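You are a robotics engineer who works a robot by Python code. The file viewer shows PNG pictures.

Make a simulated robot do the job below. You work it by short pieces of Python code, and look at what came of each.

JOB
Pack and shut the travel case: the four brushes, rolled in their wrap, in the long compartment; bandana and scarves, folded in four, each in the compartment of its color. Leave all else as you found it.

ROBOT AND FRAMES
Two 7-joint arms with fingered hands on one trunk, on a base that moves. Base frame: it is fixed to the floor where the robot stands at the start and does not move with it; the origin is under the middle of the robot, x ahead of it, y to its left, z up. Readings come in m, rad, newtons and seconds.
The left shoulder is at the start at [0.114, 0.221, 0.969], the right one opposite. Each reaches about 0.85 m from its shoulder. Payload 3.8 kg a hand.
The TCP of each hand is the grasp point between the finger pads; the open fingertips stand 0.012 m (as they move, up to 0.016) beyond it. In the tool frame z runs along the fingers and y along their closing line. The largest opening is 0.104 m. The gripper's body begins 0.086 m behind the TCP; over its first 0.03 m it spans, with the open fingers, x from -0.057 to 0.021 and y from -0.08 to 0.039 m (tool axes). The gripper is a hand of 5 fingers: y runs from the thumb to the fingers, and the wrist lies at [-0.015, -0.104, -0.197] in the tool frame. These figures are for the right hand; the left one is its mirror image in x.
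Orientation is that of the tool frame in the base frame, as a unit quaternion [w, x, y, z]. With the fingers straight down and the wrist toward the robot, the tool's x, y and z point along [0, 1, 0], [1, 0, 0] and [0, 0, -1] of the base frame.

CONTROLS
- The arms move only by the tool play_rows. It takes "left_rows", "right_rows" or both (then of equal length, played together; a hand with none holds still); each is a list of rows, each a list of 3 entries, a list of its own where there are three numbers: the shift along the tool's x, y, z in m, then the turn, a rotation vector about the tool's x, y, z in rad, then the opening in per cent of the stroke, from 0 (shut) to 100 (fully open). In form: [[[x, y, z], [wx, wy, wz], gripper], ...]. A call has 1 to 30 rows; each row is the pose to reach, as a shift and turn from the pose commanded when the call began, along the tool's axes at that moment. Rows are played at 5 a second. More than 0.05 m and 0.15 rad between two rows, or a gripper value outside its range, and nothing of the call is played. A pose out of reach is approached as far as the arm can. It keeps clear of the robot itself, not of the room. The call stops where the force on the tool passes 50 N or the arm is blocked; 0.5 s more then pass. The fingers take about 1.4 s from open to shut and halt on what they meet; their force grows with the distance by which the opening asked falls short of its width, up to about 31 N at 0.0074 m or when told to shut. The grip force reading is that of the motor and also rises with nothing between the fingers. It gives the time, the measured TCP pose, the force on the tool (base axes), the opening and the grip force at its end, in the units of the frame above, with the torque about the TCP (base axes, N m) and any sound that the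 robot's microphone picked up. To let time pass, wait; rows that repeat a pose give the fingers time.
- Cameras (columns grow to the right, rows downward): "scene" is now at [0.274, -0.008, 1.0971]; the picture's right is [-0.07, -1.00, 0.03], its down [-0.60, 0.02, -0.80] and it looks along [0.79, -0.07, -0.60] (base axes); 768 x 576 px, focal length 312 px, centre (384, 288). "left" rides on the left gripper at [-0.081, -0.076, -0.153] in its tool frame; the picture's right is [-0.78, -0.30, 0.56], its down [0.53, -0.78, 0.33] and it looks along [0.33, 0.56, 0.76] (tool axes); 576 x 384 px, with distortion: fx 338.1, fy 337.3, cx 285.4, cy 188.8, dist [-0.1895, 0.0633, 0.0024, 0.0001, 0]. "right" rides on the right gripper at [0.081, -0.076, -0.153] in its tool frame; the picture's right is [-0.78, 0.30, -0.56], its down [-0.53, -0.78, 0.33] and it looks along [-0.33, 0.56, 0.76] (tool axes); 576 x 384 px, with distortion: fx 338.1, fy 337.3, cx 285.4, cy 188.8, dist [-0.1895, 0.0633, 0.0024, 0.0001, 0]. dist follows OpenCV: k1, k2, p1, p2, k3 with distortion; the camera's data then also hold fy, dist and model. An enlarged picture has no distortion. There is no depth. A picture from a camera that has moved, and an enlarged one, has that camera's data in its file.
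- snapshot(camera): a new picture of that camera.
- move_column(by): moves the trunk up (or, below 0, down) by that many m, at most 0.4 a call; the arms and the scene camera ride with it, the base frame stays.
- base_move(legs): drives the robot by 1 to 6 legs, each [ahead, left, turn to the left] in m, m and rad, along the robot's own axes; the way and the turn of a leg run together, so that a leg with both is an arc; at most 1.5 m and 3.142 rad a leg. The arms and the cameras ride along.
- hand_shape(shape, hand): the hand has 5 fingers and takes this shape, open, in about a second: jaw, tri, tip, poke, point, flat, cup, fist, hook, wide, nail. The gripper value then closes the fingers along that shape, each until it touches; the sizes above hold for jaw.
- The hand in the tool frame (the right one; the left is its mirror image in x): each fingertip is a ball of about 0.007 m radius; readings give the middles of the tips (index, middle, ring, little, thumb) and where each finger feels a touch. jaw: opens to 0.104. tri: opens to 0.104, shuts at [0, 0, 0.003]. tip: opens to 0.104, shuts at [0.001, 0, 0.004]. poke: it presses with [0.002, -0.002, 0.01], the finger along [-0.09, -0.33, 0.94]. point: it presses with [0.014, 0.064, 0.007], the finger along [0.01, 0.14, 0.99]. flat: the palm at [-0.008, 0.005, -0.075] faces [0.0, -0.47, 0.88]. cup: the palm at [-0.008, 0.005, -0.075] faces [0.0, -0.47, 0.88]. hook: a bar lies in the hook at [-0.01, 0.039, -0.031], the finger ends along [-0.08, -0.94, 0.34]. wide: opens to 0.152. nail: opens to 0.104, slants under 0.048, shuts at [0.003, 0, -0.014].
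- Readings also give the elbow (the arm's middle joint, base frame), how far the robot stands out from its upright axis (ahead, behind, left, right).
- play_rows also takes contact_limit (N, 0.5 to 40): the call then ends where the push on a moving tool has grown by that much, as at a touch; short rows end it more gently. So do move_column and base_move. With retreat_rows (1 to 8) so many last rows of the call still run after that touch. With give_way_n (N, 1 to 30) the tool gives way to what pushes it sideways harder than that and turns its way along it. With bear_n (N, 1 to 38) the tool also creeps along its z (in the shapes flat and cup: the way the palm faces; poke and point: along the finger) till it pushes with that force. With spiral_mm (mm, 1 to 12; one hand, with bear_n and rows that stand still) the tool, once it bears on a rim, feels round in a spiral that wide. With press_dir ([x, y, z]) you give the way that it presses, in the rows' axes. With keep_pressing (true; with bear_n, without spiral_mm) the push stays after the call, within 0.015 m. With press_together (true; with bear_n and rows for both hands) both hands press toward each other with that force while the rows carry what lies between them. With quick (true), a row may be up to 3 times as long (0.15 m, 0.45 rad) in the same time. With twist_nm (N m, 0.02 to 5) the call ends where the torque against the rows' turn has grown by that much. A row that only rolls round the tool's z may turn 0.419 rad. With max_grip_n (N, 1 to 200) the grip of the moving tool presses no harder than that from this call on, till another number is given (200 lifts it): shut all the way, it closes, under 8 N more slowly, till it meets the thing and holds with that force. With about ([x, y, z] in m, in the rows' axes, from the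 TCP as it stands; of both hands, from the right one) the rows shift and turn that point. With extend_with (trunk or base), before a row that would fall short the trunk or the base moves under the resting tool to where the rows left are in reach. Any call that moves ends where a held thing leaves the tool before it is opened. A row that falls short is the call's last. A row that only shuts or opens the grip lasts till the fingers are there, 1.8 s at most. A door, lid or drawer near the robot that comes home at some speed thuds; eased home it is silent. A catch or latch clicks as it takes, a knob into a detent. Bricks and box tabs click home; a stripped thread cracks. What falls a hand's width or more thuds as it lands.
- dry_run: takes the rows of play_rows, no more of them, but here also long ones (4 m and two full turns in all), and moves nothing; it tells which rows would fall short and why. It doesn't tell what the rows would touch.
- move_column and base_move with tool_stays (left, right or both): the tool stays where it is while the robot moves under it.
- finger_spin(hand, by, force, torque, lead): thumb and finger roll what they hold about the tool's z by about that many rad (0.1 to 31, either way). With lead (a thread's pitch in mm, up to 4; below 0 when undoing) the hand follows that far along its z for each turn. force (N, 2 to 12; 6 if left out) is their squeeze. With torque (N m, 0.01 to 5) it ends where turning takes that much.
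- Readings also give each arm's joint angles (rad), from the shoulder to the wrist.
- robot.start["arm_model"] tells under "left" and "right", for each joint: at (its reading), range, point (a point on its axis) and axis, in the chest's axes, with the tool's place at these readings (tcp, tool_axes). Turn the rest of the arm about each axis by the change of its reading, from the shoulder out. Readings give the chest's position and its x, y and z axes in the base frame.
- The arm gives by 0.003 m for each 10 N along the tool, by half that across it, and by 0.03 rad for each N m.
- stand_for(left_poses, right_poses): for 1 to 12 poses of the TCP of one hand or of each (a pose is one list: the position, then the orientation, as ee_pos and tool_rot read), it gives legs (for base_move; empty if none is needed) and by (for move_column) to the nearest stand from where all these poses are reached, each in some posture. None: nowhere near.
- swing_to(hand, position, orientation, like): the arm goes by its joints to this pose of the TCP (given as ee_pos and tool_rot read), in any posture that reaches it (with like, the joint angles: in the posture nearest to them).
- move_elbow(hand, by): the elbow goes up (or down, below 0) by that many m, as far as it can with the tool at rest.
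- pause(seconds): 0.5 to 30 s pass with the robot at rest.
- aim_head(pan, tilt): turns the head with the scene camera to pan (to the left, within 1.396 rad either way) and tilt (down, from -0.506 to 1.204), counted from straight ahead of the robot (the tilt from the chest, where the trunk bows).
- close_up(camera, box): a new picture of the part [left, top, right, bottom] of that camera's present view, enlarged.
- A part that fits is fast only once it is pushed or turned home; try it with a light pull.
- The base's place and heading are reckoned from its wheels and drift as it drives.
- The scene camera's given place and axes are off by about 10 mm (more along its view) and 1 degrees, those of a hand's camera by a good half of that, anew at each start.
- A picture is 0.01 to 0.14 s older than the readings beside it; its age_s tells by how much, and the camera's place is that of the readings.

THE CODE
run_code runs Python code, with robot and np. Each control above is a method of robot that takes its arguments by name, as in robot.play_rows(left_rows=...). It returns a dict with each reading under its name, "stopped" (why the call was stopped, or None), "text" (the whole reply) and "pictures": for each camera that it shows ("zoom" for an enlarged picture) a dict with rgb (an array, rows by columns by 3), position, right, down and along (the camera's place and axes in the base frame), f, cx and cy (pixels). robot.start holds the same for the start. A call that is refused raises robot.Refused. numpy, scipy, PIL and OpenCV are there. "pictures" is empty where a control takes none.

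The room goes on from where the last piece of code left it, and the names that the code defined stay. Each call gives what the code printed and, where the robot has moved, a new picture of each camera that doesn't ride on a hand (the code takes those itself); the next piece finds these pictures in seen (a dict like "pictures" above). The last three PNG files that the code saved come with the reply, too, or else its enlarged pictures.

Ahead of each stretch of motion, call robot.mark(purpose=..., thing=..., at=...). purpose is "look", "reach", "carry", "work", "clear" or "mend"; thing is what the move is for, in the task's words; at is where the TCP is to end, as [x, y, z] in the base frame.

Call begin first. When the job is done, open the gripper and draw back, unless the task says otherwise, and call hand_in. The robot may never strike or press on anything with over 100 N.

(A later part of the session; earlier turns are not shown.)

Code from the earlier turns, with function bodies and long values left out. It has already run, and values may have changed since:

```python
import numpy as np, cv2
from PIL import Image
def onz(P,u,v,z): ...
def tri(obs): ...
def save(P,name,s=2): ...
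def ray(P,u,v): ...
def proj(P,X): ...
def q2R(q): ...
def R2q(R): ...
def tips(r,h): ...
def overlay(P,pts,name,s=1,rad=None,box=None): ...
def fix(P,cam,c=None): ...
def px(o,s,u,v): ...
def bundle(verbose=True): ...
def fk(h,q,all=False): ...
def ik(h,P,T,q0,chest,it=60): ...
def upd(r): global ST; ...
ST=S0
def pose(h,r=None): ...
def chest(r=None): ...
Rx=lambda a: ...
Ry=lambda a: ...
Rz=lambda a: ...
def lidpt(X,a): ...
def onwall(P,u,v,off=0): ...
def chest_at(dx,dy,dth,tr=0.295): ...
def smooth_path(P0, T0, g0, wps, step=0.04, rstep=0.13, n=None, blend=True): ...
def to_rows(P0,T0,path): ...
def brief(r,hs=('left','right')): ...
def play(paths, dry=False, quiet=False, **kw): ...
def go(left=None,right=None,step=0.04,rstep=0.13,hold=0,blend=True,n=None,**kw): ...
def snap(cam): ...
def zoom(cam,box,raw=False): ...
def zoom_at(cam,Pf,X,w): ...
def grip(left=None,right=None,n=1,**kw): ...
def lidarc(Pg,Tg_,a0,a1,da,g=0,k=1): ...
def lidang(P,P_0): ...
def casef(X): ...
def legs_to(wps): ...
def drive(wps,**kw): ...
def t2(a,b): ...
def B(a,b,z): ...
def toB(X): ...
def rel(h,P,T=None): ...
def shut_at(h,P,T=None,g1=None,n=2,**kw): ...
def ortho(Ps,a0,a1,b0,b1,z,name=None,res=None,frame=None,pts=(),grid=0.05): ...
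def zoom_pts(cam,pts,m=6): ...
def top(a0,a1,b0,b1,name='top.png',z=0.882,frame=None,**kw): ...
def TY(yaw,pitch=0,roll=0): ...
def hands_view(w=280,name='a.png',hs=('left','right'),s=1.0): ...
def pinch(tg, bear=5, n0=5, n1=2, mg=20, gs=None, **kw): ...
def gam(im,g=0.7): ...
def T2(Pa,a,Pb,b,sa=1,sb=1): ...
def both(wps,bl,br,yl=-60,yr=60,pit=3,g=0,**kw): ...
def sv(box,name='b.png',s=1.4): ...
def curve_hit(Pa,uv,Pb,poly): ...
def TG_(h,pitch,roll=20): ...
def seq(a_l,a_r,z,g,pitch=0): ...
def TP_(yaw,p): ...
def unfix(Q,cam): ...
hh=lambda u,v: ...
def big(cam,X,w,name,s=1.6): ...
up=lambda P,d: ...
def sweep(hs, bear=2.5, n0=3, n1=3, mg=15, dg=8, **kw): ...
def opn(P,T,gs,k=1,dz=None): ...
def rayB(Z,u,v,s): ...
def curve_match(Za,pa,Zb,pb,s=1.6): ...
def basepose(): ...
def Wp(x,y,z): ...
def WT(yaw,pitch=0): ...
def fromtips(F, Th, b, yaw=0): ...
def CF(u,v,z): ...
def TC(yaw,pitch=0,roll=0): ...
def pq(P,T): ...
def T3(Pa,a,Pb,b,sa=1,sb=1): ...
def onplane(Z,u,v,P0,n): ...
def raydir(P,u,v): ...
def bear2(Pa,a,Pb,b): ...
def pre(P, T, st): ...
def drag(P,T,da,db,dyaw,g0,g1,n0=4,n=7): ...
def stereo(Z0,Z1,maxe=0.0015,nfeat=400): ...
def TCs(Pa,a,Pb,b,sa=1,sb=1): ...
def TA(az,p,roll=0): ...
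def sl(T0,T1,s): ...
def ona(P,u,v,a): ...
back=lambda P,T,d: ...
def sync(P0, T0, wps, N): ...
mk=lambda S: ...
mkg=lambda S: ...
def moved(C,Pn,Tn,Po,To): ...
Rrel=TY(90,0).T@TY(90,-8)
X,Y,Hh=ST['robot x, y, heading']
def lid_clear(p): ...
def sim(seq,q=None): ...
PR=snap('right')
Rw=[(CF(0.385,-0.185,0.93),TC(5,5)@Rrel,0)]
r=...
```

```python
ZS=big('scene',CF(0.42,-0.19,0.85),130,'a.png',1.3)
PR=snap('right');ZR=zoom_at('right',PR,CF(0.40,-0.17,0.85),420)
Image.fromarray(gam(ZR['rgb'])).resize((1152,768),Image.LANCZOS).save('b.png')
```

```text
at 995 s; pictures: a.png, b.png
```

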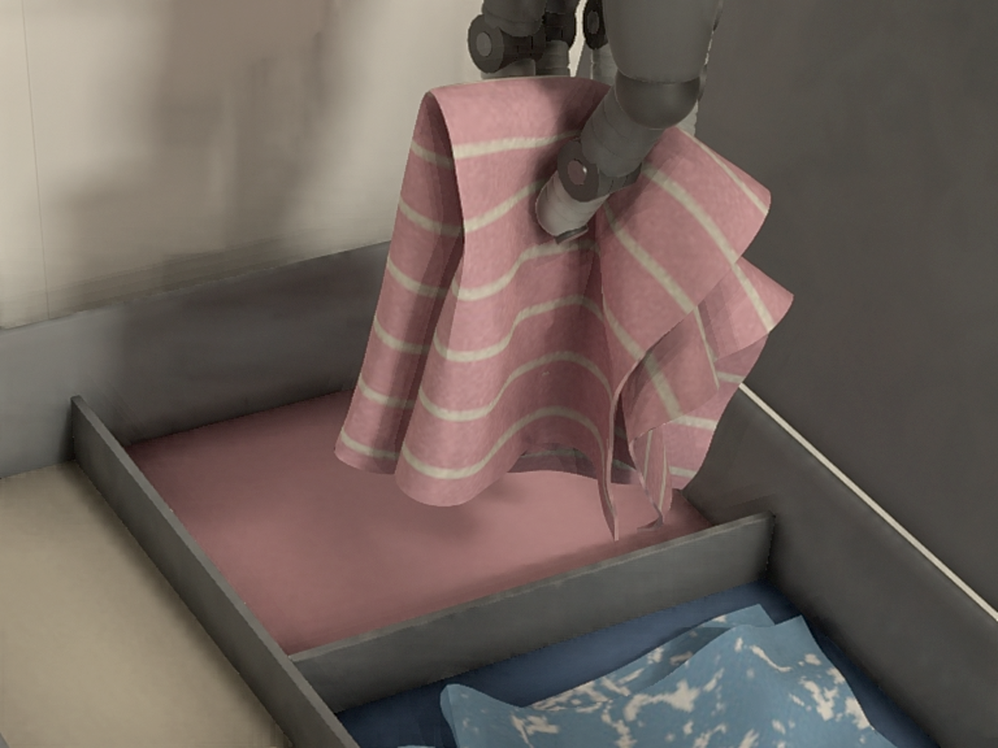

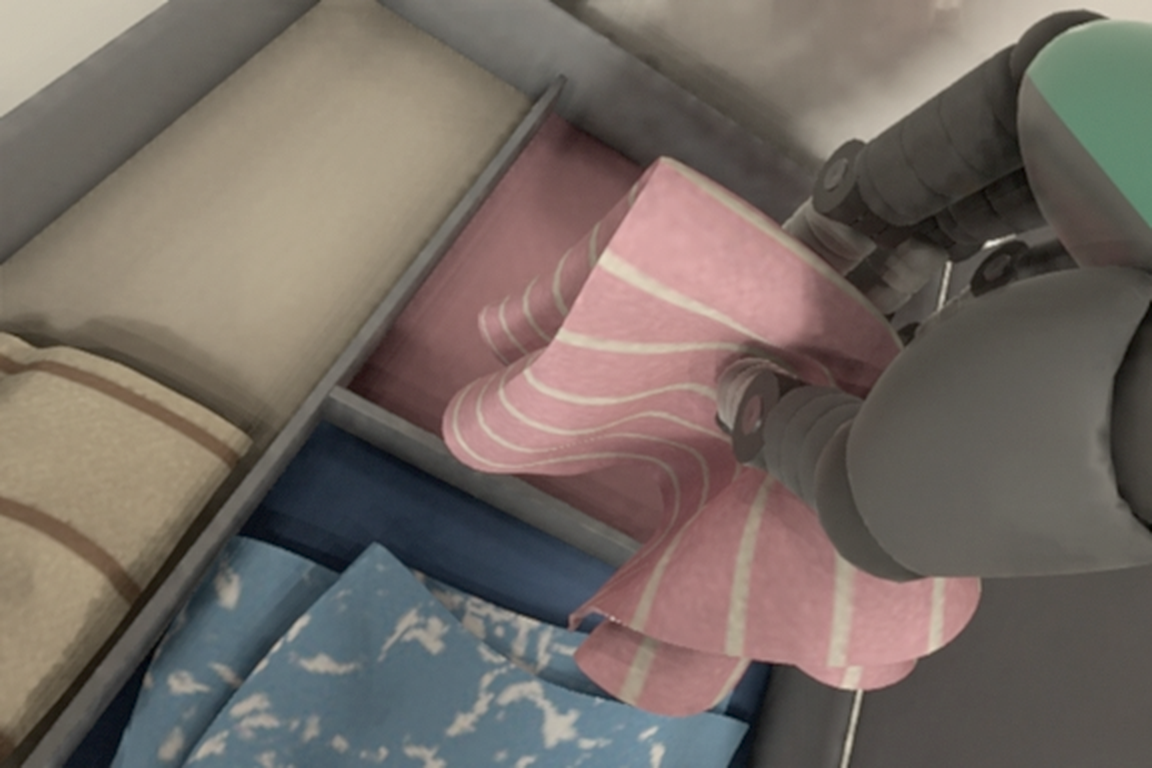

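```python
for k,(a,b) in {'div junction':((288,657),(333,387)),'long div far top':((76,398),(563,77)),'floor far-left':((75,460),(533,98)),'ridge near':((432,90),(663,158)),'T fold bottom':((402,480),(445,425)),'F fold bottom':((337,455),(482,315)),'corner':((617,540),(572,628)),'bandana corner':((450,686),(377,545))}.items(): print(k,TCs(ZS,a,ZR,b,1.3,2))
print('scene z=.79',[casef(onz(ZS,p[0]/1.3,p[1]/1.3,0.79)).round(3) for p in((288,657),(76,398),(772,514))])
print('hand z=.79',[casef(onz(ZR,p[0]/2,p[1]/2,0.79)).round(3) for p in((333,387),(563,77))])
```

```text
div junction (array([ 0.383, -0.099,  0.793]), [array([2.3, 0.9]), array([-0.4, -1.5])])
long div far top (array([ 0.546, -0.094,  0.791]), [array([1.2, 1.1]), array([ 0. , -0.8])])
floor far-left (array([ 0.539, -0.088,  0.773]), [array([-2.1, -1.8]), array([0. , 1.4])])
ridge near (array([ 0.386, -0.143,  0.969]), [array([-0.9, -0.7]), array([0.1, 1.2])])
T fold bottom (array([ 0.37 , -0.133,  0.856]), [array([8.2, 2.4]), array([-2.2, -6. ])])
F fold bottom (array([ 0.404, -0.126,  0.846]), [array([2.8, 1.2]), array([-0.5, -2. ])])
corner (array([ 0.345, -0.192,  0.835]), [array([ 2.1, -0.1]), array([-0.8, -1.4])])
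bandana corner (array([ 0.348, -0.138,  0.794]), [array([1.1, 0.2]), array([-0.3, -0.7])])
scene z=.79 [array([ 0.387, -0.1  ,  0.79 ]), array([ 0.548, -0.094,  0.79 ]), array([ 0.388, -0.284,  0.79 ])]
hand z=.79 [array([ 0.383, -0.099,  0.79 ]), array([ 0.546, -0.094,  0.79 ])]
at 995 s; pictures: none, as the robot has not moved
```

```python
Rrel=TY(90,0).T@TY(90,-13)
def sim(seq,tr0):
    q=np.array(ST['right_joint angles']);P0,T0=pose('right')
    for (P,T,tr) in seq:
        P=P0 if P is None else P;T=T0 if T is None else T
        for s in np.linspace(0,1,9)[1:]:
            q,e,el=ik('right',P0+(P-P0)*s,sl(T0,T,s),q,chest_at(X,Y,np.degrees(Hh),tr0+(tr-tr0)*s))
        w=P+T@np.array([-0.015,-0.104,-0.197])
        print(np.round(casef(P),3),tr,'err',round(e,4),'q',np.round(q,2),'el',np.round(casef(el),3),'lid',round(lid_clear(el),3),'wrist-lid',round(lid_clear(w),3))
        P0,T0,tr0=P,T,tr
for tr in (0.12,0.08):
    sim([(CF(0.395,-0.175,0.915),TC(0,-9)@Rrel,0.212),(None,None,tr),(CF(0.405,-0.178,0.885),TC(0,-22)@Rrel,tr),(CF(0.42,-0.172,0.845),TC(0,-18)@Rrel,tr),(CF(0.46,-0.165,0.815),TC(0,-8)@Rrel,tr),(CF(0.487,-0.16,0.795),TC(0,0)@Rrel,tr)],0.212)
```

```text
[ 0.395 -0.175  0.915] 0.212 err 0.0 q [ 1.44  0.49 -0.67  0.7   1.04 -1.31 -0.02] el [ 0.    -0.18   1.068] lid 0.152 wrist-lid 0.106
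[ 0.395 -0.175  0.915] 0.12 err 0.0 q [ 1.63  0.59 -0.62  0.97  1.05 -1.55  0.13] el [ 0.022 -0.21   0.983] lid 0.108 wrist-lid 0.106
[ 0.405 -0.178  0.885] 0.12 err 0.006 q [ 1.89  0.33 -0.73  0.3   0.98 -1.57 -0.09] el [ 0.066 -0.12   1.071] lid 0.211 wrist-lid 0.1
[ 0.42  -0.172  0.845] 0.12 err 0.0001 q [ 1.86  0.29 -0.74  0.19  1.01 -1.41 -0.15] el [ 0.066 -0.129  1.039] lid 0.197 wrist-lid 0.099
[ 0.46  -0.165  0.815] 0.12 err 0.0006 q [ 1.8   0.27 -0.7   0.19  1.04 -1.18 -0.21] el [ 0.068 -0.125  1.02 ] lid 0.197 wrist-lid 0.1
[ 0.487 -0.16   0.795] 0.12 err 0.0002 q [ 1.73  0.27 -0.67  0.22  1.07 -1.01 -0.26] el [ 0.067 -0.125  1.001] lid 0.194 wrist-lid 0.099
[ 0.395 -0.175  0.915] 0.212 err 0.0 q [ 1.44  0.49 -0.67  0.7   1.04 -1.31 -0.02] el [ 0.    -0.18   1.068] lid 0.152 wrist-lid 0.106
[ 0.395 -0.175  0.915] 0.08 err 0.0 q [ 1.76  0.6  -0.6   1.    1.06 -1.65  0.16] el [ 0.037 -0.214  0.953] lid 0.099 wrist-lid 0.106
[ 0.405 -0.178  0.885] 0.08 err 0.0002 q [ 2.02  0.33 -0.73  0.3   0.98 -1.65 -0.07] el [ 0.073 -0.144  1.021] lid 0.179 wrist-lid 0.1
[ 0.42  -0.172  0.845] 0.08 err 0.0001 q [ 1.85  0.41 -0.7   0.54  1.   -1.57  0.  ] el [ 0.067 -0.165  0.974] lid 0.15 wrist-lid 0.099
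[ 0.46  -0.165  0.815] 0.08 err 0.0001 q [ 1.76  0.41 -0.67  0.59  1.01 -1.35 -0.02] el [ 0.066 -0.166  0.949] lid 0.146 wrist-lid 0.1
[ 0.487 -0.16   0.795] 0.08 err 0.0001 q [ 1.68  0.42 -0.64  0.64  1.01 -1.18 -0.04] el [ 0.062 -0.167  0.928] lid 0.141 wrist-lid 0.099
at 995 s; pictures: none, as the robot has not moved
```

```python
Rw=[(CF(0.395,-0.175,0.92),TC(0,-8)@Rrel,0)]
Lw=[(np.array([0.79,0.44,1.03]),None,None)]
r=go(right=Rw,left=Lw,dry=True)
if 'every row' in r['text']:
    r=go(right=Rw,left=Lw,step=0.025,rstep=0.08)
    el=np.array(r['right_elbow']);print(casef(el),lid_clear(el))
    if lid_clear(el)>0.135:
        r=upd(robot.move_column(by=-0.13,tool_stays='both'));brief(r)
        el=np.array(r['right_elbow']);print(casef(el),lid_clear(el),r['trunk travel left (down, up)'],casef(pose('right')[0]))
    ZS=big('scene',CF(0.42,-0.19,0.85),150,'a.png',1.3)
    PR=snap('right');ZR=zoom_at('right',PR,CF(0.40,-0.17,0.85),420)
    Image.fromarray(gam(ZR['rgb'])).resize((1152,768),Image.LANCZOS).save('b.png')
```

```text
every row is in reach
left fingertips at the last pose, as now bent (base frame): [[0.801, 0.423, 1.043], [0.812, 0.435, 1.043], [0.822, 0.45, 1.045], [0.826, 0.466, 1.055], [0.78, 0.449, 1.011]]
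right fingertips at the last pose, as now bent (base frame): [[0.941, -0.095, 0.915], [0.942, -0.112, 0.912], [0.938, -0.13, 0.911], [0.943, -0.147, 0.92], [0.929, -0.102, 0.919]]
t 996.7 stopped: None 
  left [0.7912, 0.4406, 1.0286] F [0.4, -0.4, -0.1] w 0.0299 gf 0.1 q [-0.618, 1.738, 0.597, 1.909, 0.298, 0.293, 1.272] el [0.3414, 0.7065, 1.1625] []
  right [0.931, -0.1018, 0.9181] F [-0.6, 0.7, -0.6] w 0.0048 gf 18.0 q [1.433, 0.463, -0.668, 0.648, 1.037, -1.279, -0.051] el [0.5336, -0.1367, 1.0736] []
  NOTE: left joints allow a turn about the tool's z of: [6.283, -3.665] | right joints allow a turn about the tool's z of: [0.873, -0.175]
[-0.0047 -0.1732  1.0736] 0.15993522952864297
t 1000.5 stopped: None 
  left [0.7913, 0.4412, 1.0296] F [-0.3, -0.5, 0.8] w 0.0299 gf 0.1 q [0.693, 1.918, -0.154, 2.047, -0.059, 0.361, 1.986] el [0.3289, 0.7014, 1.0793] []
  right [0.9305, -0.1034, 0.9196] F [-1.0, 0.3, 0.1] w 0.0048 gf 17.7 q [1.756, 0.602, -0.611, 1.0, 1.063, -1.634, 0.154] el [0.5727, -0.1743, 0.9577] []
[ 0.0309 -0.2141  0.9577] 0.09956503539088028 [-0.082, 0.375] [ 0.3936 -0.1753  0.9196]
at 1001 s; pictures: scene, a.png, b.png
```

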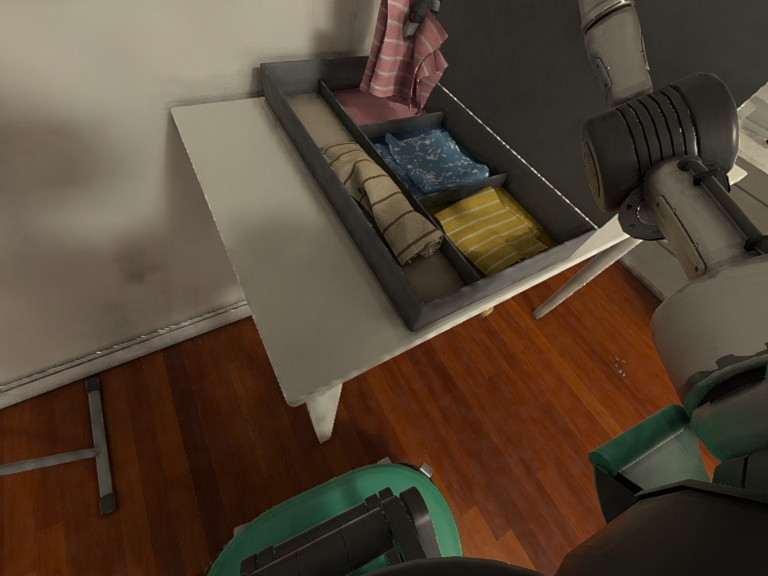

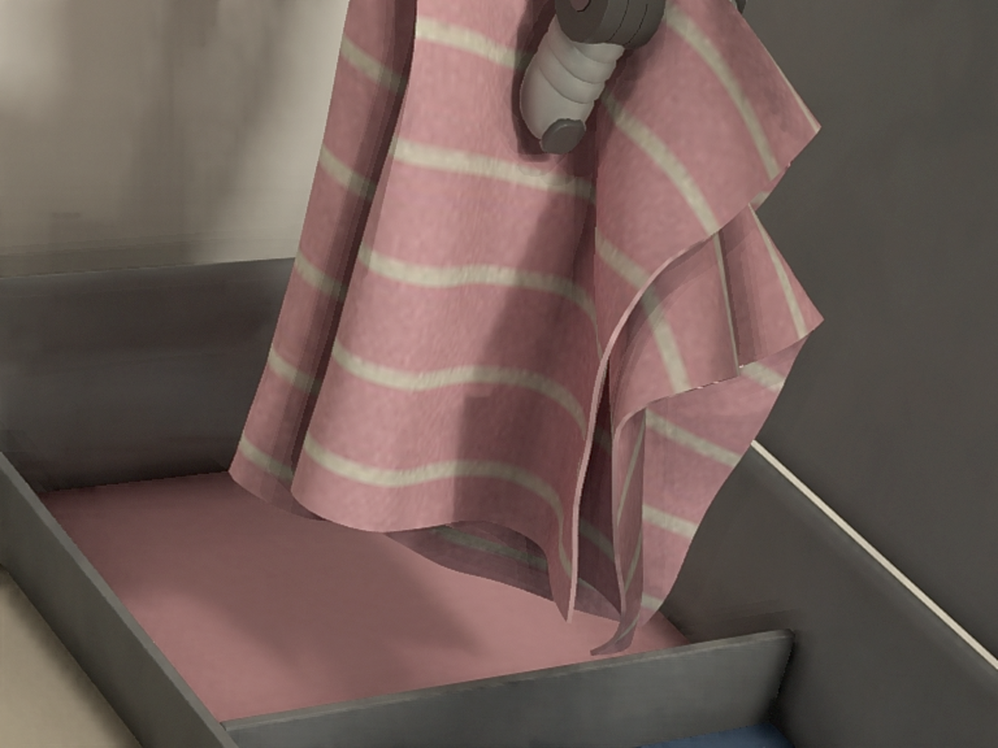

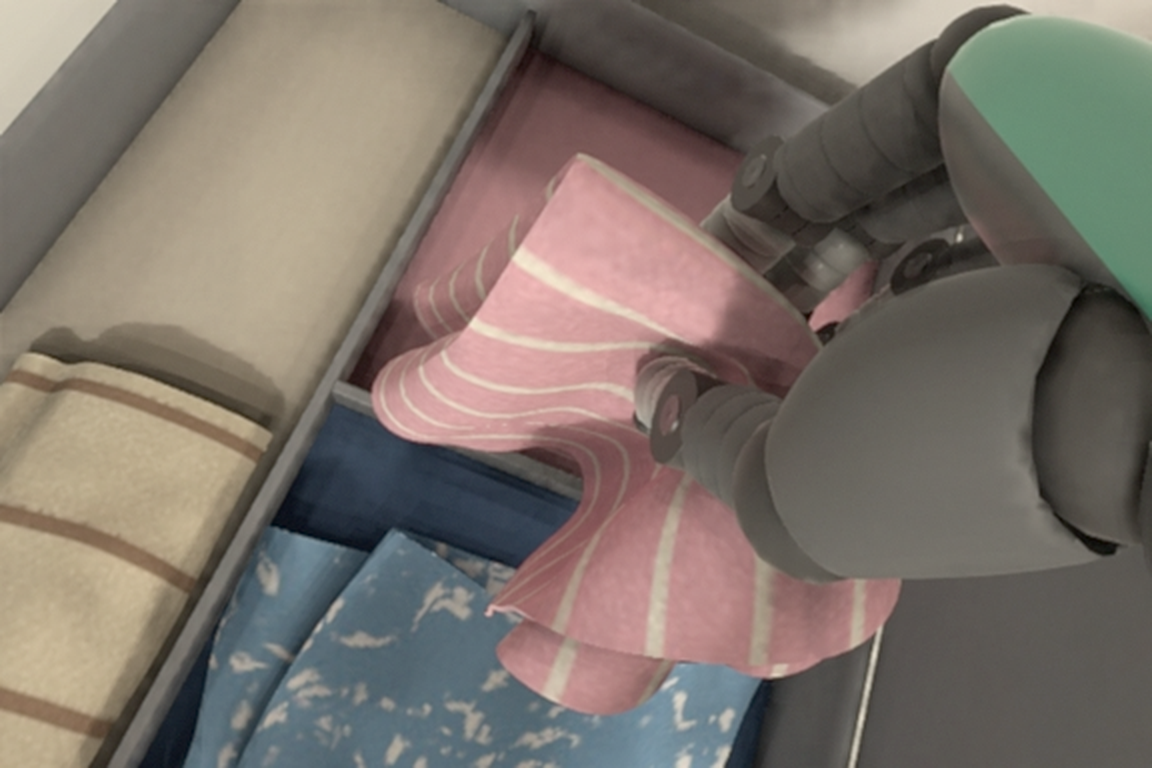

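```python
Rr=lambda t:TY(90,0).T@TY(90,t)
Rw=[(CF(0.44,-0.215,0.89),TC(0,-4)@Rr(-3),0),(CF(0.442,-0.218,0.868),TC(0,-4)@Rr(-3),0)]
Rw2=[(CF(0.438,-0.20,0.848),TC(0,-6)@Rr(-6),0),(CF(0.418,-0.157,0.842),TC(0,-12)@Rr(-12),0)]
sim([(w[0],w[1],0.082) for w in Rw+Rw2],0.082)
r=go(right=Rw+Rw2,dry=True)
if 'every row' in r['text']:
    upd(robot.aim_head(pan=-0.52,tilt=0.24))
    r=go(right=Rw,step=0.018)
    el=np.array(r['right_elbow']);print(casef(el),lid_clear(el))
    ZS=big('scene',CF(0.44,-0.2,0.83),170,'a.png',1.3)
    PR=snap('right');ZR=zoom_at('right',PR,CF(0.44,-0.2,0.81),420)
    Image.fromarray(gam(ZR['rgb'])).resize((1152,768),Image.LANCZOS).save('b.png')
```

```text
[ 0.44  -0.215  0.89 ] 0.082 err 0.0003 q [ 1.81  0.54 -0.69  0.79  0.94 -1.45 -0.03] el [ 0.048 -0.198  0.967] lid 0.117 wrist-lid 0.096
[ 0.442 -0.218  0.868] 0.082 err 0.0 q [ 1.77  0.55 -0.69  0.8   0.95 -1.41 -0.04] el [ 0.046 -0.2    0.956] lid 0.113 wrist-lid 0.089
[ 0.438 -0.2    0.848] 0.082 err 0.0 q [ 1.72  0.54 -0.68  0.83  0.97 -1.43  0.01] el [ 0.046 -0.199  0.944] lid 0.113 wrist-lid 0.094
[ 0.418 -0.157  0.842] 0.082 err 0.0001 q [ 1.69  0.52 -0.66  0.9   1.02 -1.54  0.13] el [ 0.047 -0.194  0.935] lid 0.115 wrist-lid 0.116
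every row is in reach
right fingertips at the last pose, as now bent (base frame): [[0.963, -0.074, 0.837], [0.964, -0.091, 0.834], [0.96, -0.109, 0.834], [0.966, -0.126, 0.843], [0.951, -0.081, 0.842]]
t 1004.3 stopped: None 
  right [0.9824, -0.1411, 0.8686] F [-0.3, -0.1, -0.7] w 0.0048 gf 17.5 q [1.763, 0.541, -0.684, 0.798, 0.934, -1.412, -0.042] el [0.5858, -0.1558, 0.9557] []
  NOTE: right joints allow a turn about the tool's z of: [1.222, -0.349]
[ 0.0456 -0.1968  0.9557] 0.11626044330195445
at 1005 s; pictures: scene, a.png, b.png
```

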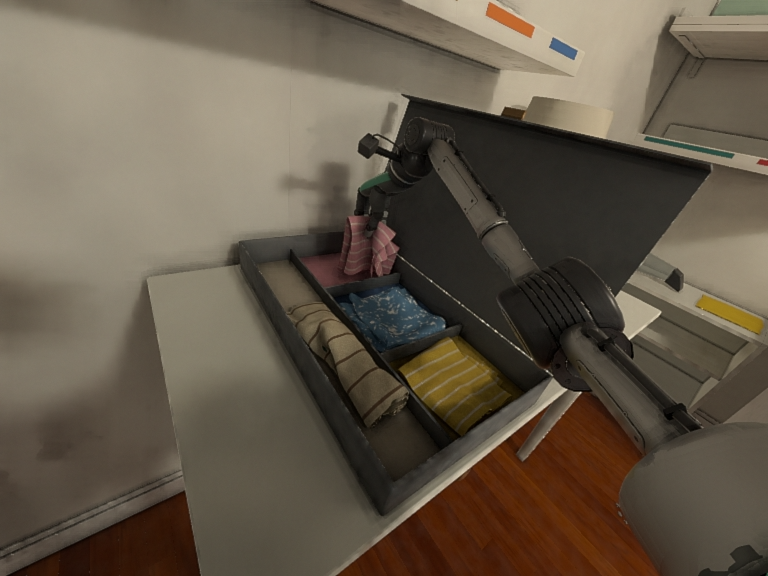

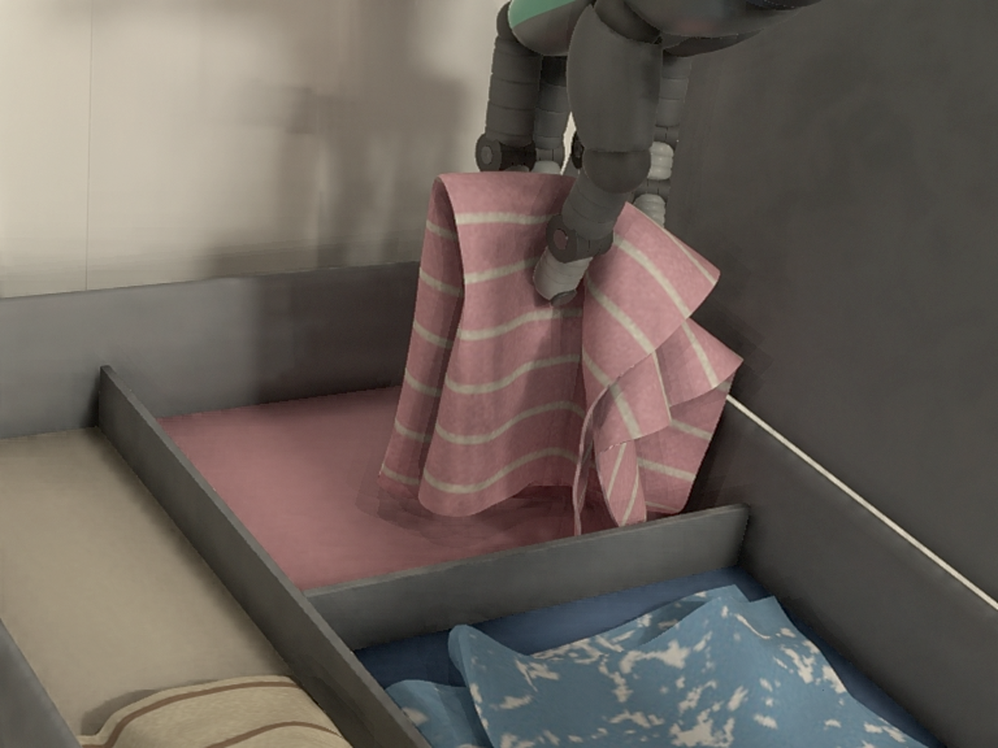

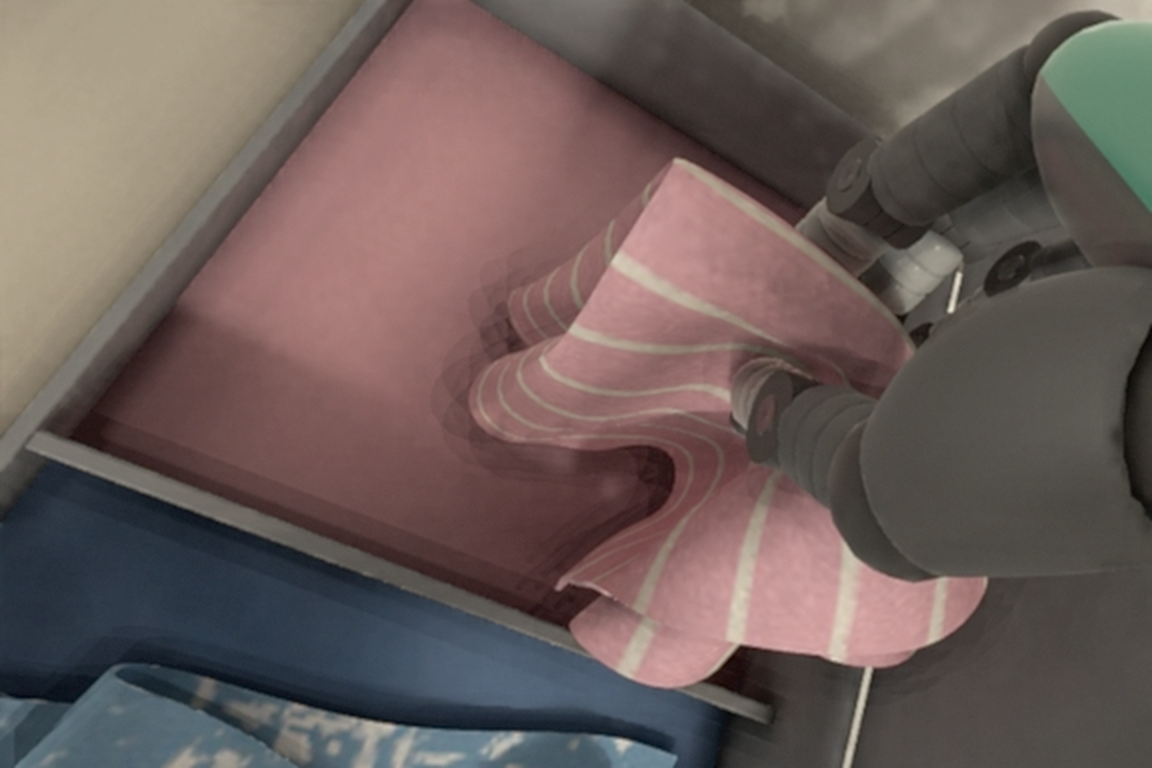

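```python
Rw2=[(CF(0.440,-0.205,0.854),TC(0,-6)@Rr(-5),0),(CF(0.432,-0.18,0.846),TC(0,-9)@Rr(-9),0),(CF(0.422,-0.155,0.843),TC(0,-12)@Rr(-12),0)]
r=go(right=Rw2,step=0.009,contact_limit=5)
ZS=big('scene',CF(0.44,-0.19,0.82),170,'a.png',1.3)
PR=snap('right');ZR=zoom_at('right',PR,CF(0.43,-0.18,0.80),460)
Image.fromarray(gam(ZR['rgb'])).resize((1152,768),Image.LANCZOS).save('b.png')
```

```text
t 1008.0 stopped: None 
  right [0.9564, -0.0795, 0.8447] F [0.3, 0.0, -0.8] w 0.0048 gf 18.3 q [1.7, 0.492, -0.648, 0.846, 0.995, -1.536, 0.117] el [0.5884, -0.1441, 0.9396] []
  NOTE: right joints allow a turn about the tool's z of: [1.047, -0.524]
at 1008 s; pictures: scene, a.png, b.png
```

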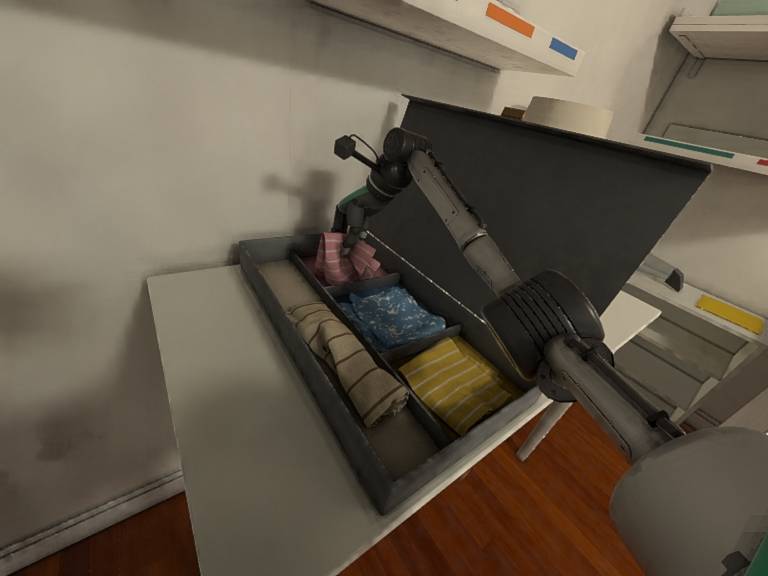

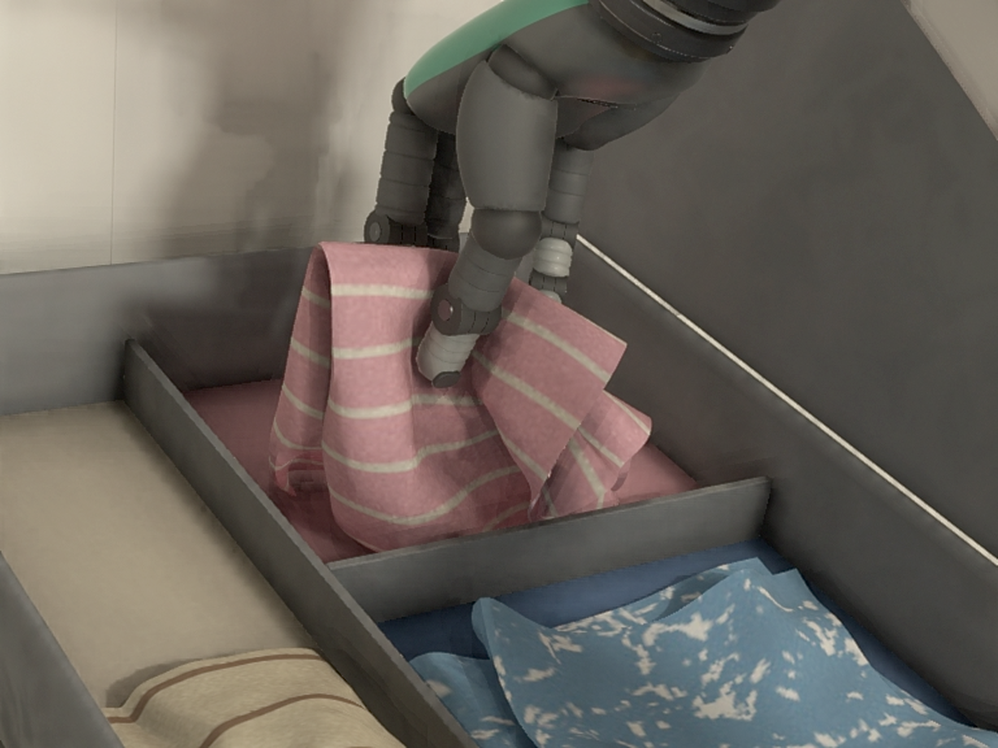

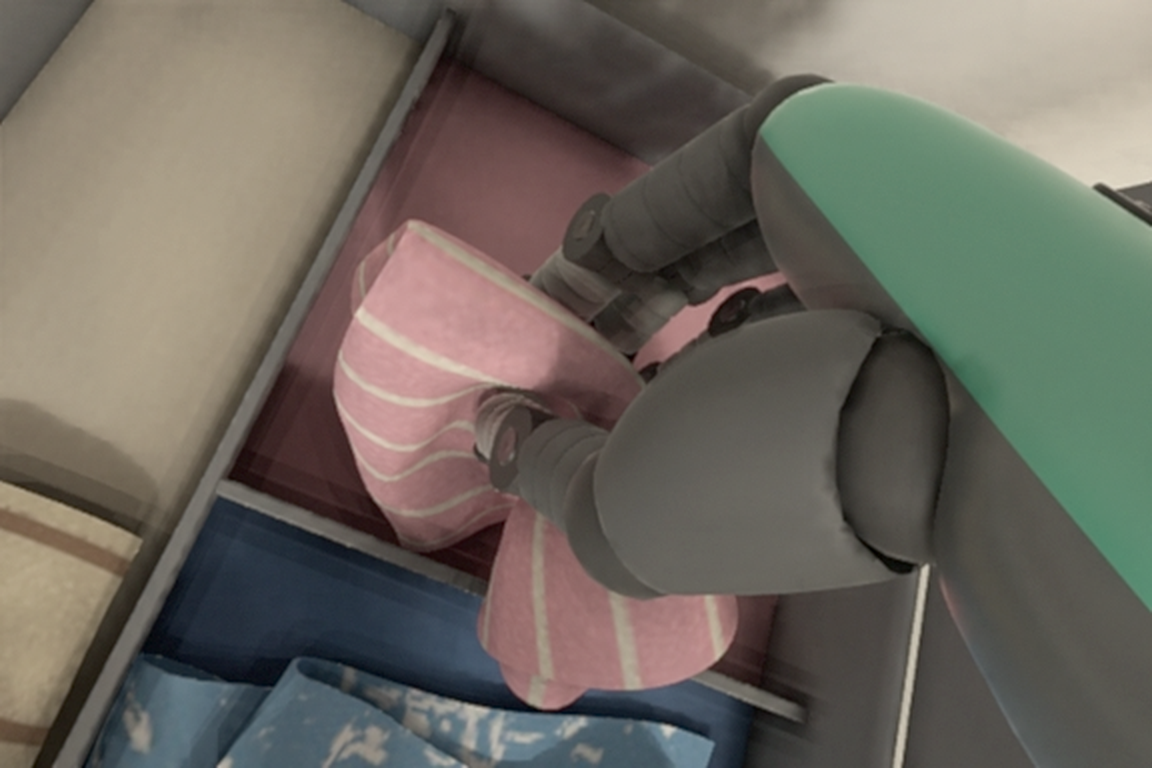

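```python
Rw=[(CF(0.415,-0.168,0.885),TC(0,-12)@Rr(-12),0),(CF(0.385,-0.19,0.902),TC(4,-16)@Rr(-12),0),(CF(0.368,-0.195,0.89),TC(6,-20)@Rr(-12),0)]
Rw2=[(CF(0.372,-0.193,0.862),TC(6,-20)@Rr(-12),0),(CF(0.40,-0.185,0.836),TC(6,-20)@Rr(-10),0),(CF(0.445,-0.172,0.815),TC(6,-12)@Rr(-8),0)]
sim([(w[0],w[1],0.082) for w in Rw+Rw2],0.082)
r=go(right=Rw+Rw2,dry=True)
if 'every row' in r['text']:
    robot.mark(purpose='mend',thing='pink scarf',at=[float(v) for v in Rw[-1][0]])
    r=go(right=Rw,step=0.014)
    el=np.array(r['right_elbow']);print(casef(el),lid_clear(el))
    ZS=big('scene',CF(0.39,-0.19,0.83),190,'a.png',1.3)
    PR=snap('right');ZR=zoom_at('right',PR,CF(0.37,-0.19,0.81),460)
    Image.fromarray(gam(ZR['rgb'])).resize((1152,768),Image.LANCZOS).save('b.png')
```

```text
[ 0.415 -0.168  0.885] 0.082 err 0.0 q [ 1.78  0.5  -0.64  0.82  1.   -1.6   0.1 ] el [ 0.053 -0.19   0.96 ] lid 0.123 wrist-lid 0.112
[ 0.385 -0.19   0.902] 0.082 err 0.0001 q [ 1.83  0.54 -0.63  0.79  1.05 -1.72  0.  ] el [ 0.047 -0.199  0.973] lid 0.116 wrist-lid 0.087
[ 0.368 -0.195  0.89 ] 0.082 err 0.0 q [ 1.81  0.55 -0.63  0.78  1.07 -1.78 -0.02] el [ 0.045 -0.202  0.969] lid 0.113 wrist-lid 0.077
[ 0.372 -0.193  0.862] 0.082 err 0.0 q [ 1.75  0.56 -0.63  0.8   1.07 -1.74 -0.02] el [ 0.043 -0.204  0.954] lid 0.109 wrist-lid 0.074
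[ 0.4   -0.185  0.836] 0.082 err 0.0002 q [ 1.82  0.45 -0.68  0.58  1.02 -1.63 -0.12] el [ 0.061 -0.175  0.967] lid 0.14 wrist-lid 0.085
[ 0.445 -0.172  0.815] 0.082 err 0.0001 q [ 1.82  0.37 -0.69  0.47  0.99 -1.42 -0.18] el [ 0.071 -0.155  0.967] lid 0.16 wrist-lid 0.1
every row is in reach
right fingertips at the last pose, as now bent (base frame): [[0.989, -0.087, 0.809], [0.992, -0.104, 0.807], [0.99, -0.122, 0.808], [0.998, -0.138, 0.818], [0.978, -0.096, 0.814]]
t 1010.2 stopped: None 
  right [0.9066, -0.1271, 0.8885] F [0.5, 0.5, -0.3] w 0.0048 gf 17.9 q [1.808, 0.548, -0.618, 0.764, 1.056, -1.778, -0.04] el [0.583, -0.1598, 0.9683] []
  NOTE: right joints allow a turn about the tool's z of: [1.222, -0.349]
[ 0.0424 -0.2006  0.9683] 0.114656009752544
at 1011 s; pictures: scene, a.png, b.png
```

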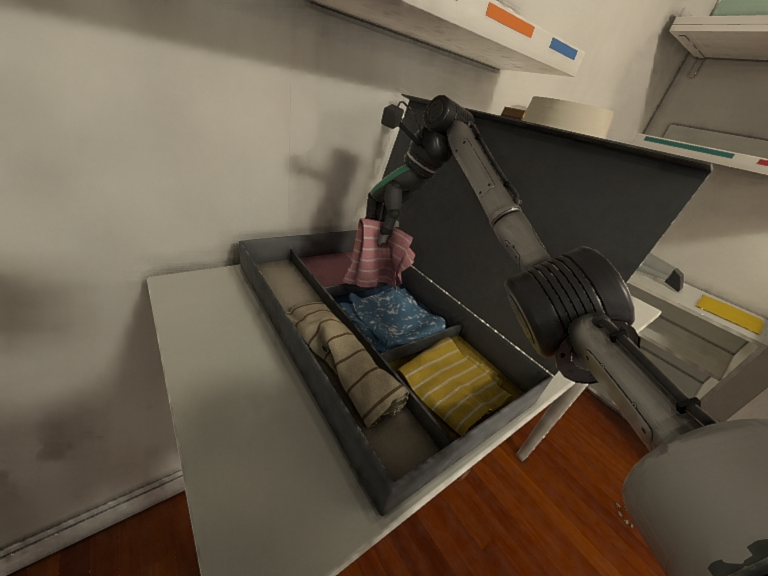

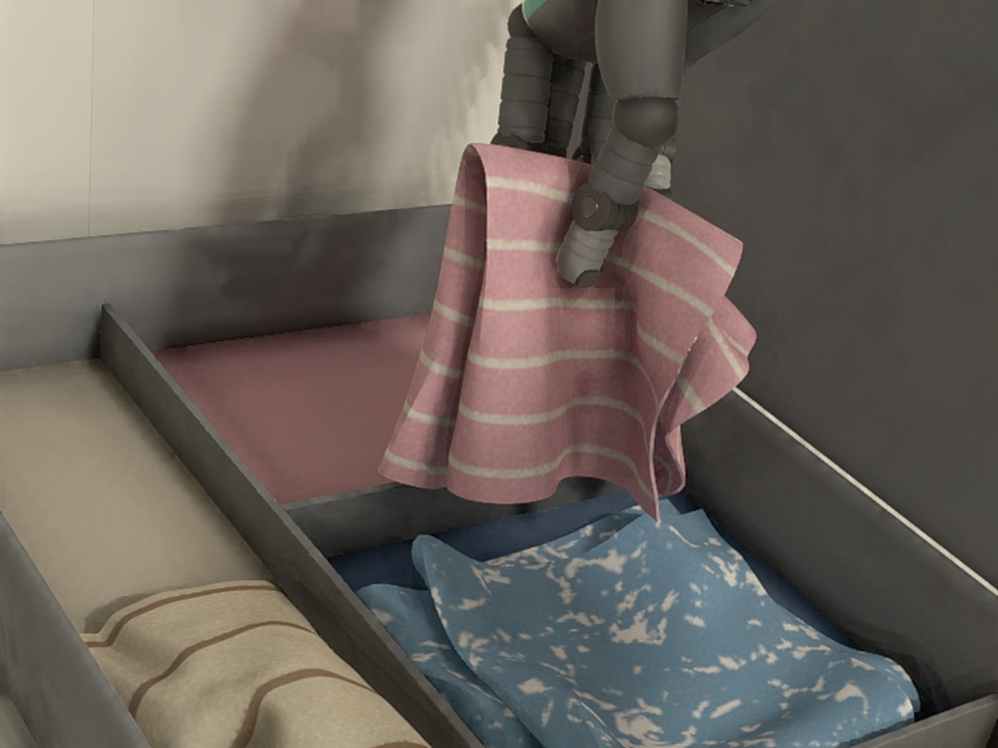

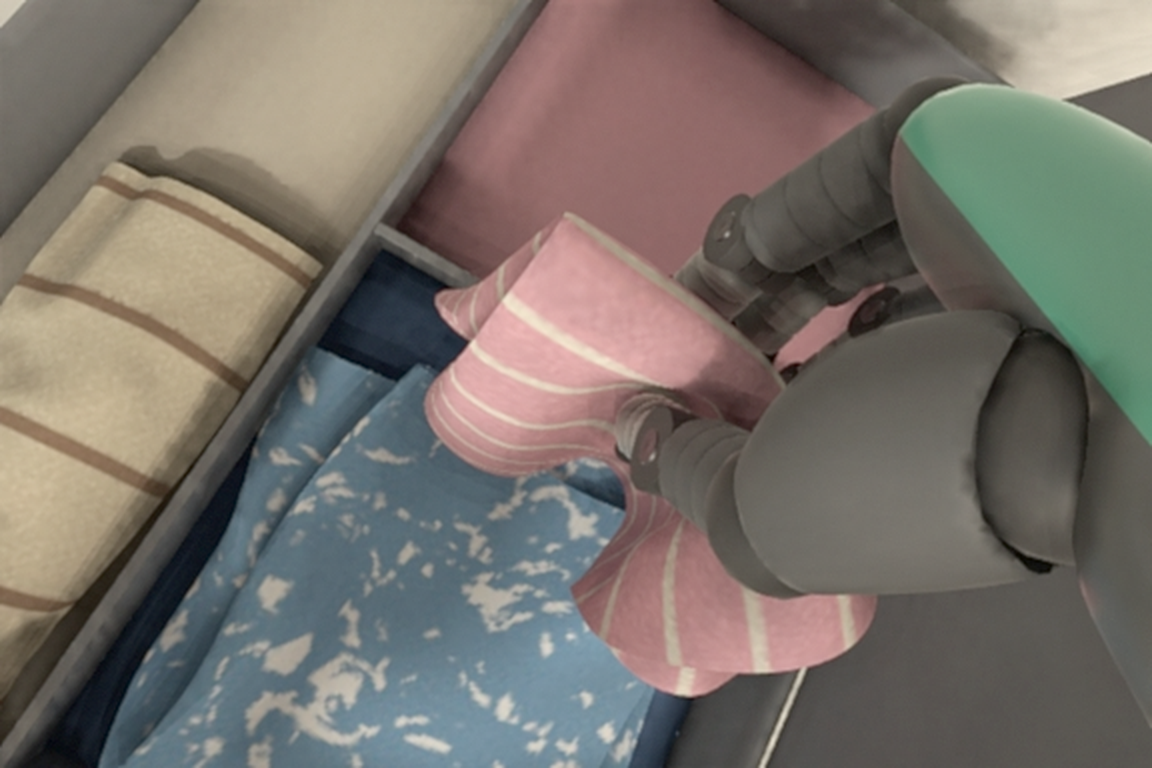

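```python
Rw2=[(CF(0.375,-0.193,0.865),TC(6,-20)@Rr(-12),0),(CF(0.402,-0.185,0.838),TC(6,-20)@Rr(-10),0),(CF(0.448,-0.172,0.815),TC(6,-12)@Rr(-8),0)]
robot.mark(purpose='carry',thing='pink scarf',at=[float(v) for v in CF(0.49,-0.162,0.795)])
r=go(right=Rw2,step=0.009,contact_limit=5)
ZS=big('scene',CF(0.43,-0.19,0.80),170,'a.png',1.3)
PR=snap('right');ZR=zoom_at('right',PR,CF(0.42,-0.18,0.79),460)
Image.fromarray(gam(ZR['rgb'])).resize((1152,768),Image.LANCZOS).save('b.png')
```

```text
t 1015.9 stopped: None 
  right [0.9844, -0.0937, 0.8142] F [0.3, 0.9, -0.1] w 0.0048 gf 18.0 q [1.868, 0.316, -0.665, 0.34, 0.951, -1.384, -0.229] el [0.6082, -0.096, 0.9835] []
  NOTE: right joints allow a turn about the tool's z of: [0.873, 0.0]
at 1016 s; pictures: scene, a.png, b.png
```

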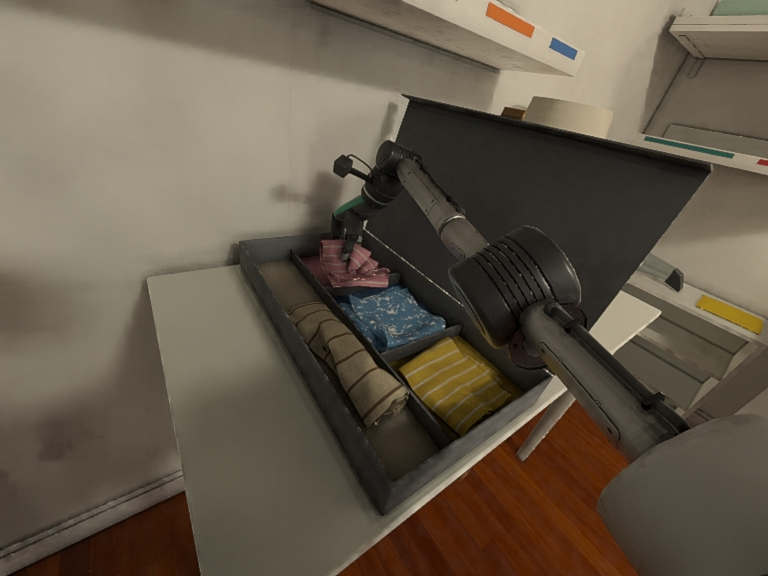

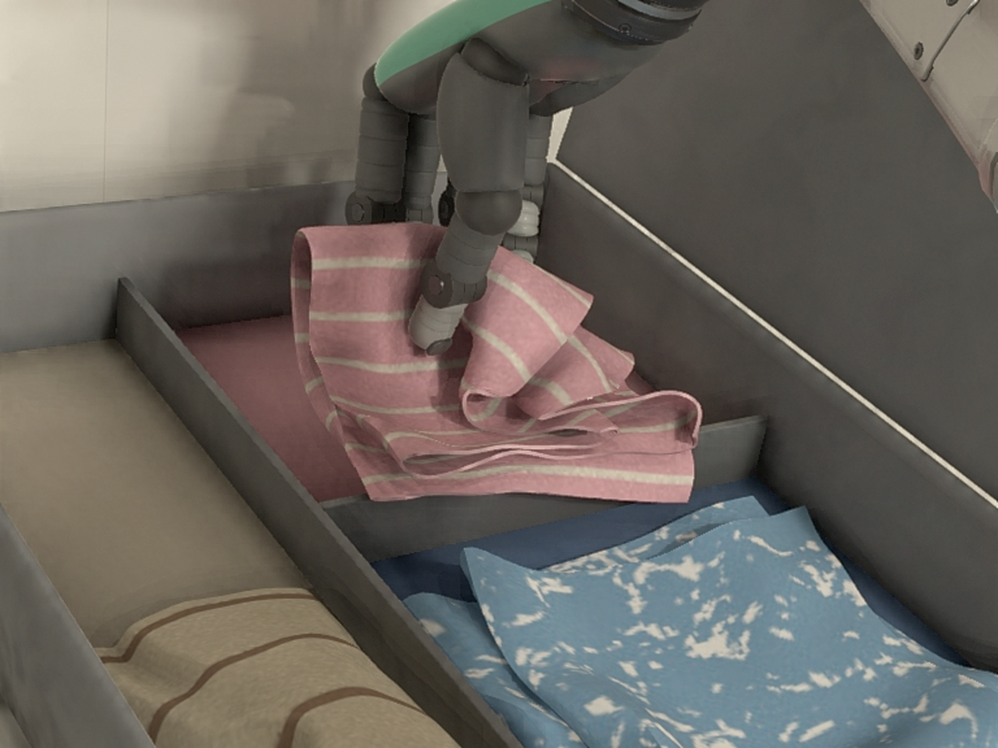

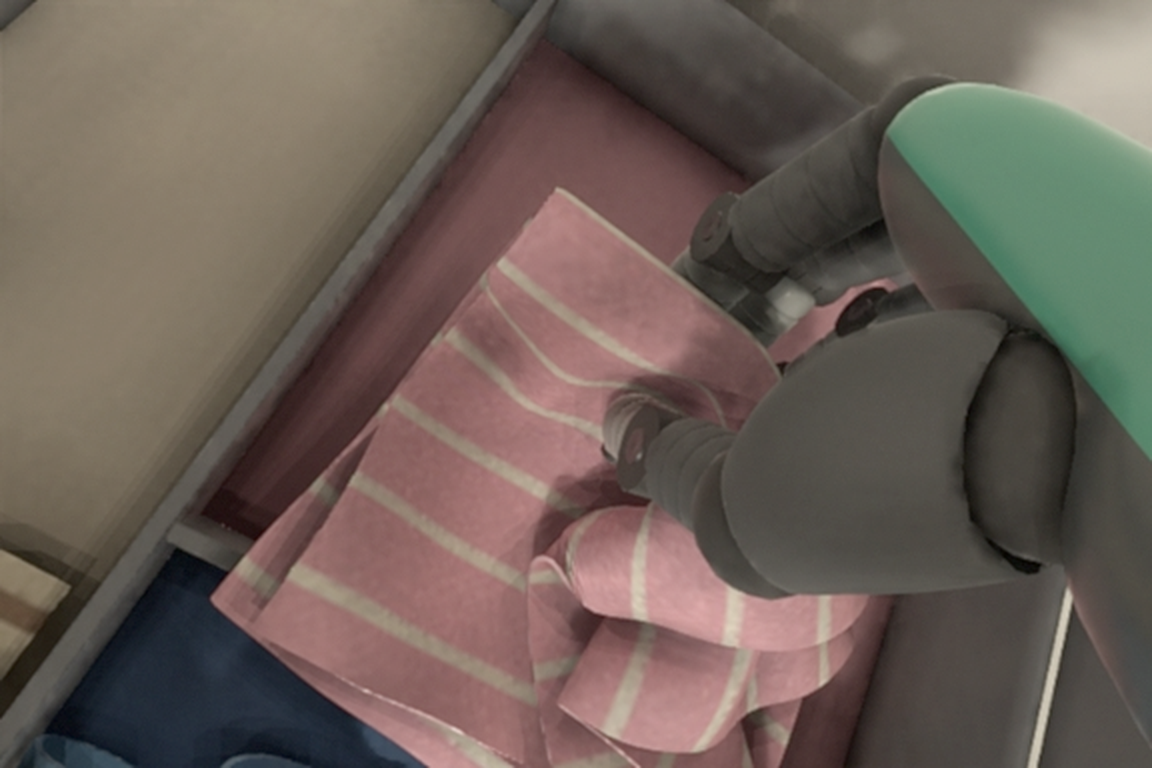

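```python
Rw=[(CF(0.475,-0.168,0.806),TC(12,-2)@Rr(-4),0),(CF(0.492,-0.165,0.80),TC(18,4)@Rr(0),0)]
r=go(right=Rw,dry=True)
if 'every row' in r['text']:
    r=go(right=Rw,step=0.008,rstep=0.06,contact_limit=4)
    ZS=big('scene',CF(0.45,-0.19,0.79),160,'a.png',1.3)
    PR=snap('right');ZR=zoom_at('right',PR,CF(0.45,-0.18,0.78),460)
    Image.fromarray(gam(ZR['rgb'])).resize((1152,768),Image.LANCZOS).save('b.png')
```

```text
every row is in reach
right fingertips at the last pose, as now bent (base frame): [[1.034, -0.074, 0.798], [1.041, -0.091, 0.798], [1.043, -0.108, 0.801], [1.05, -0.122, 0.815], [1.025, -0.085, 0.8]]
t 1018.6 stopped: None 
  right [1.0275, -0.0845, 0.8007] F [0.3, 0.9, 0.0] w 0.0048 gf 18.3 q [1.686, 0.387, -0.607, 0.609, 0.995, -1.148, -0.459] el [0.6001, -0.1171, 0.9346] []
  NOTE: right joints allow a turn about the tool's z of: [1.396, -0.175]
at 1019 s; pictures: scene, a.png, b.png
```

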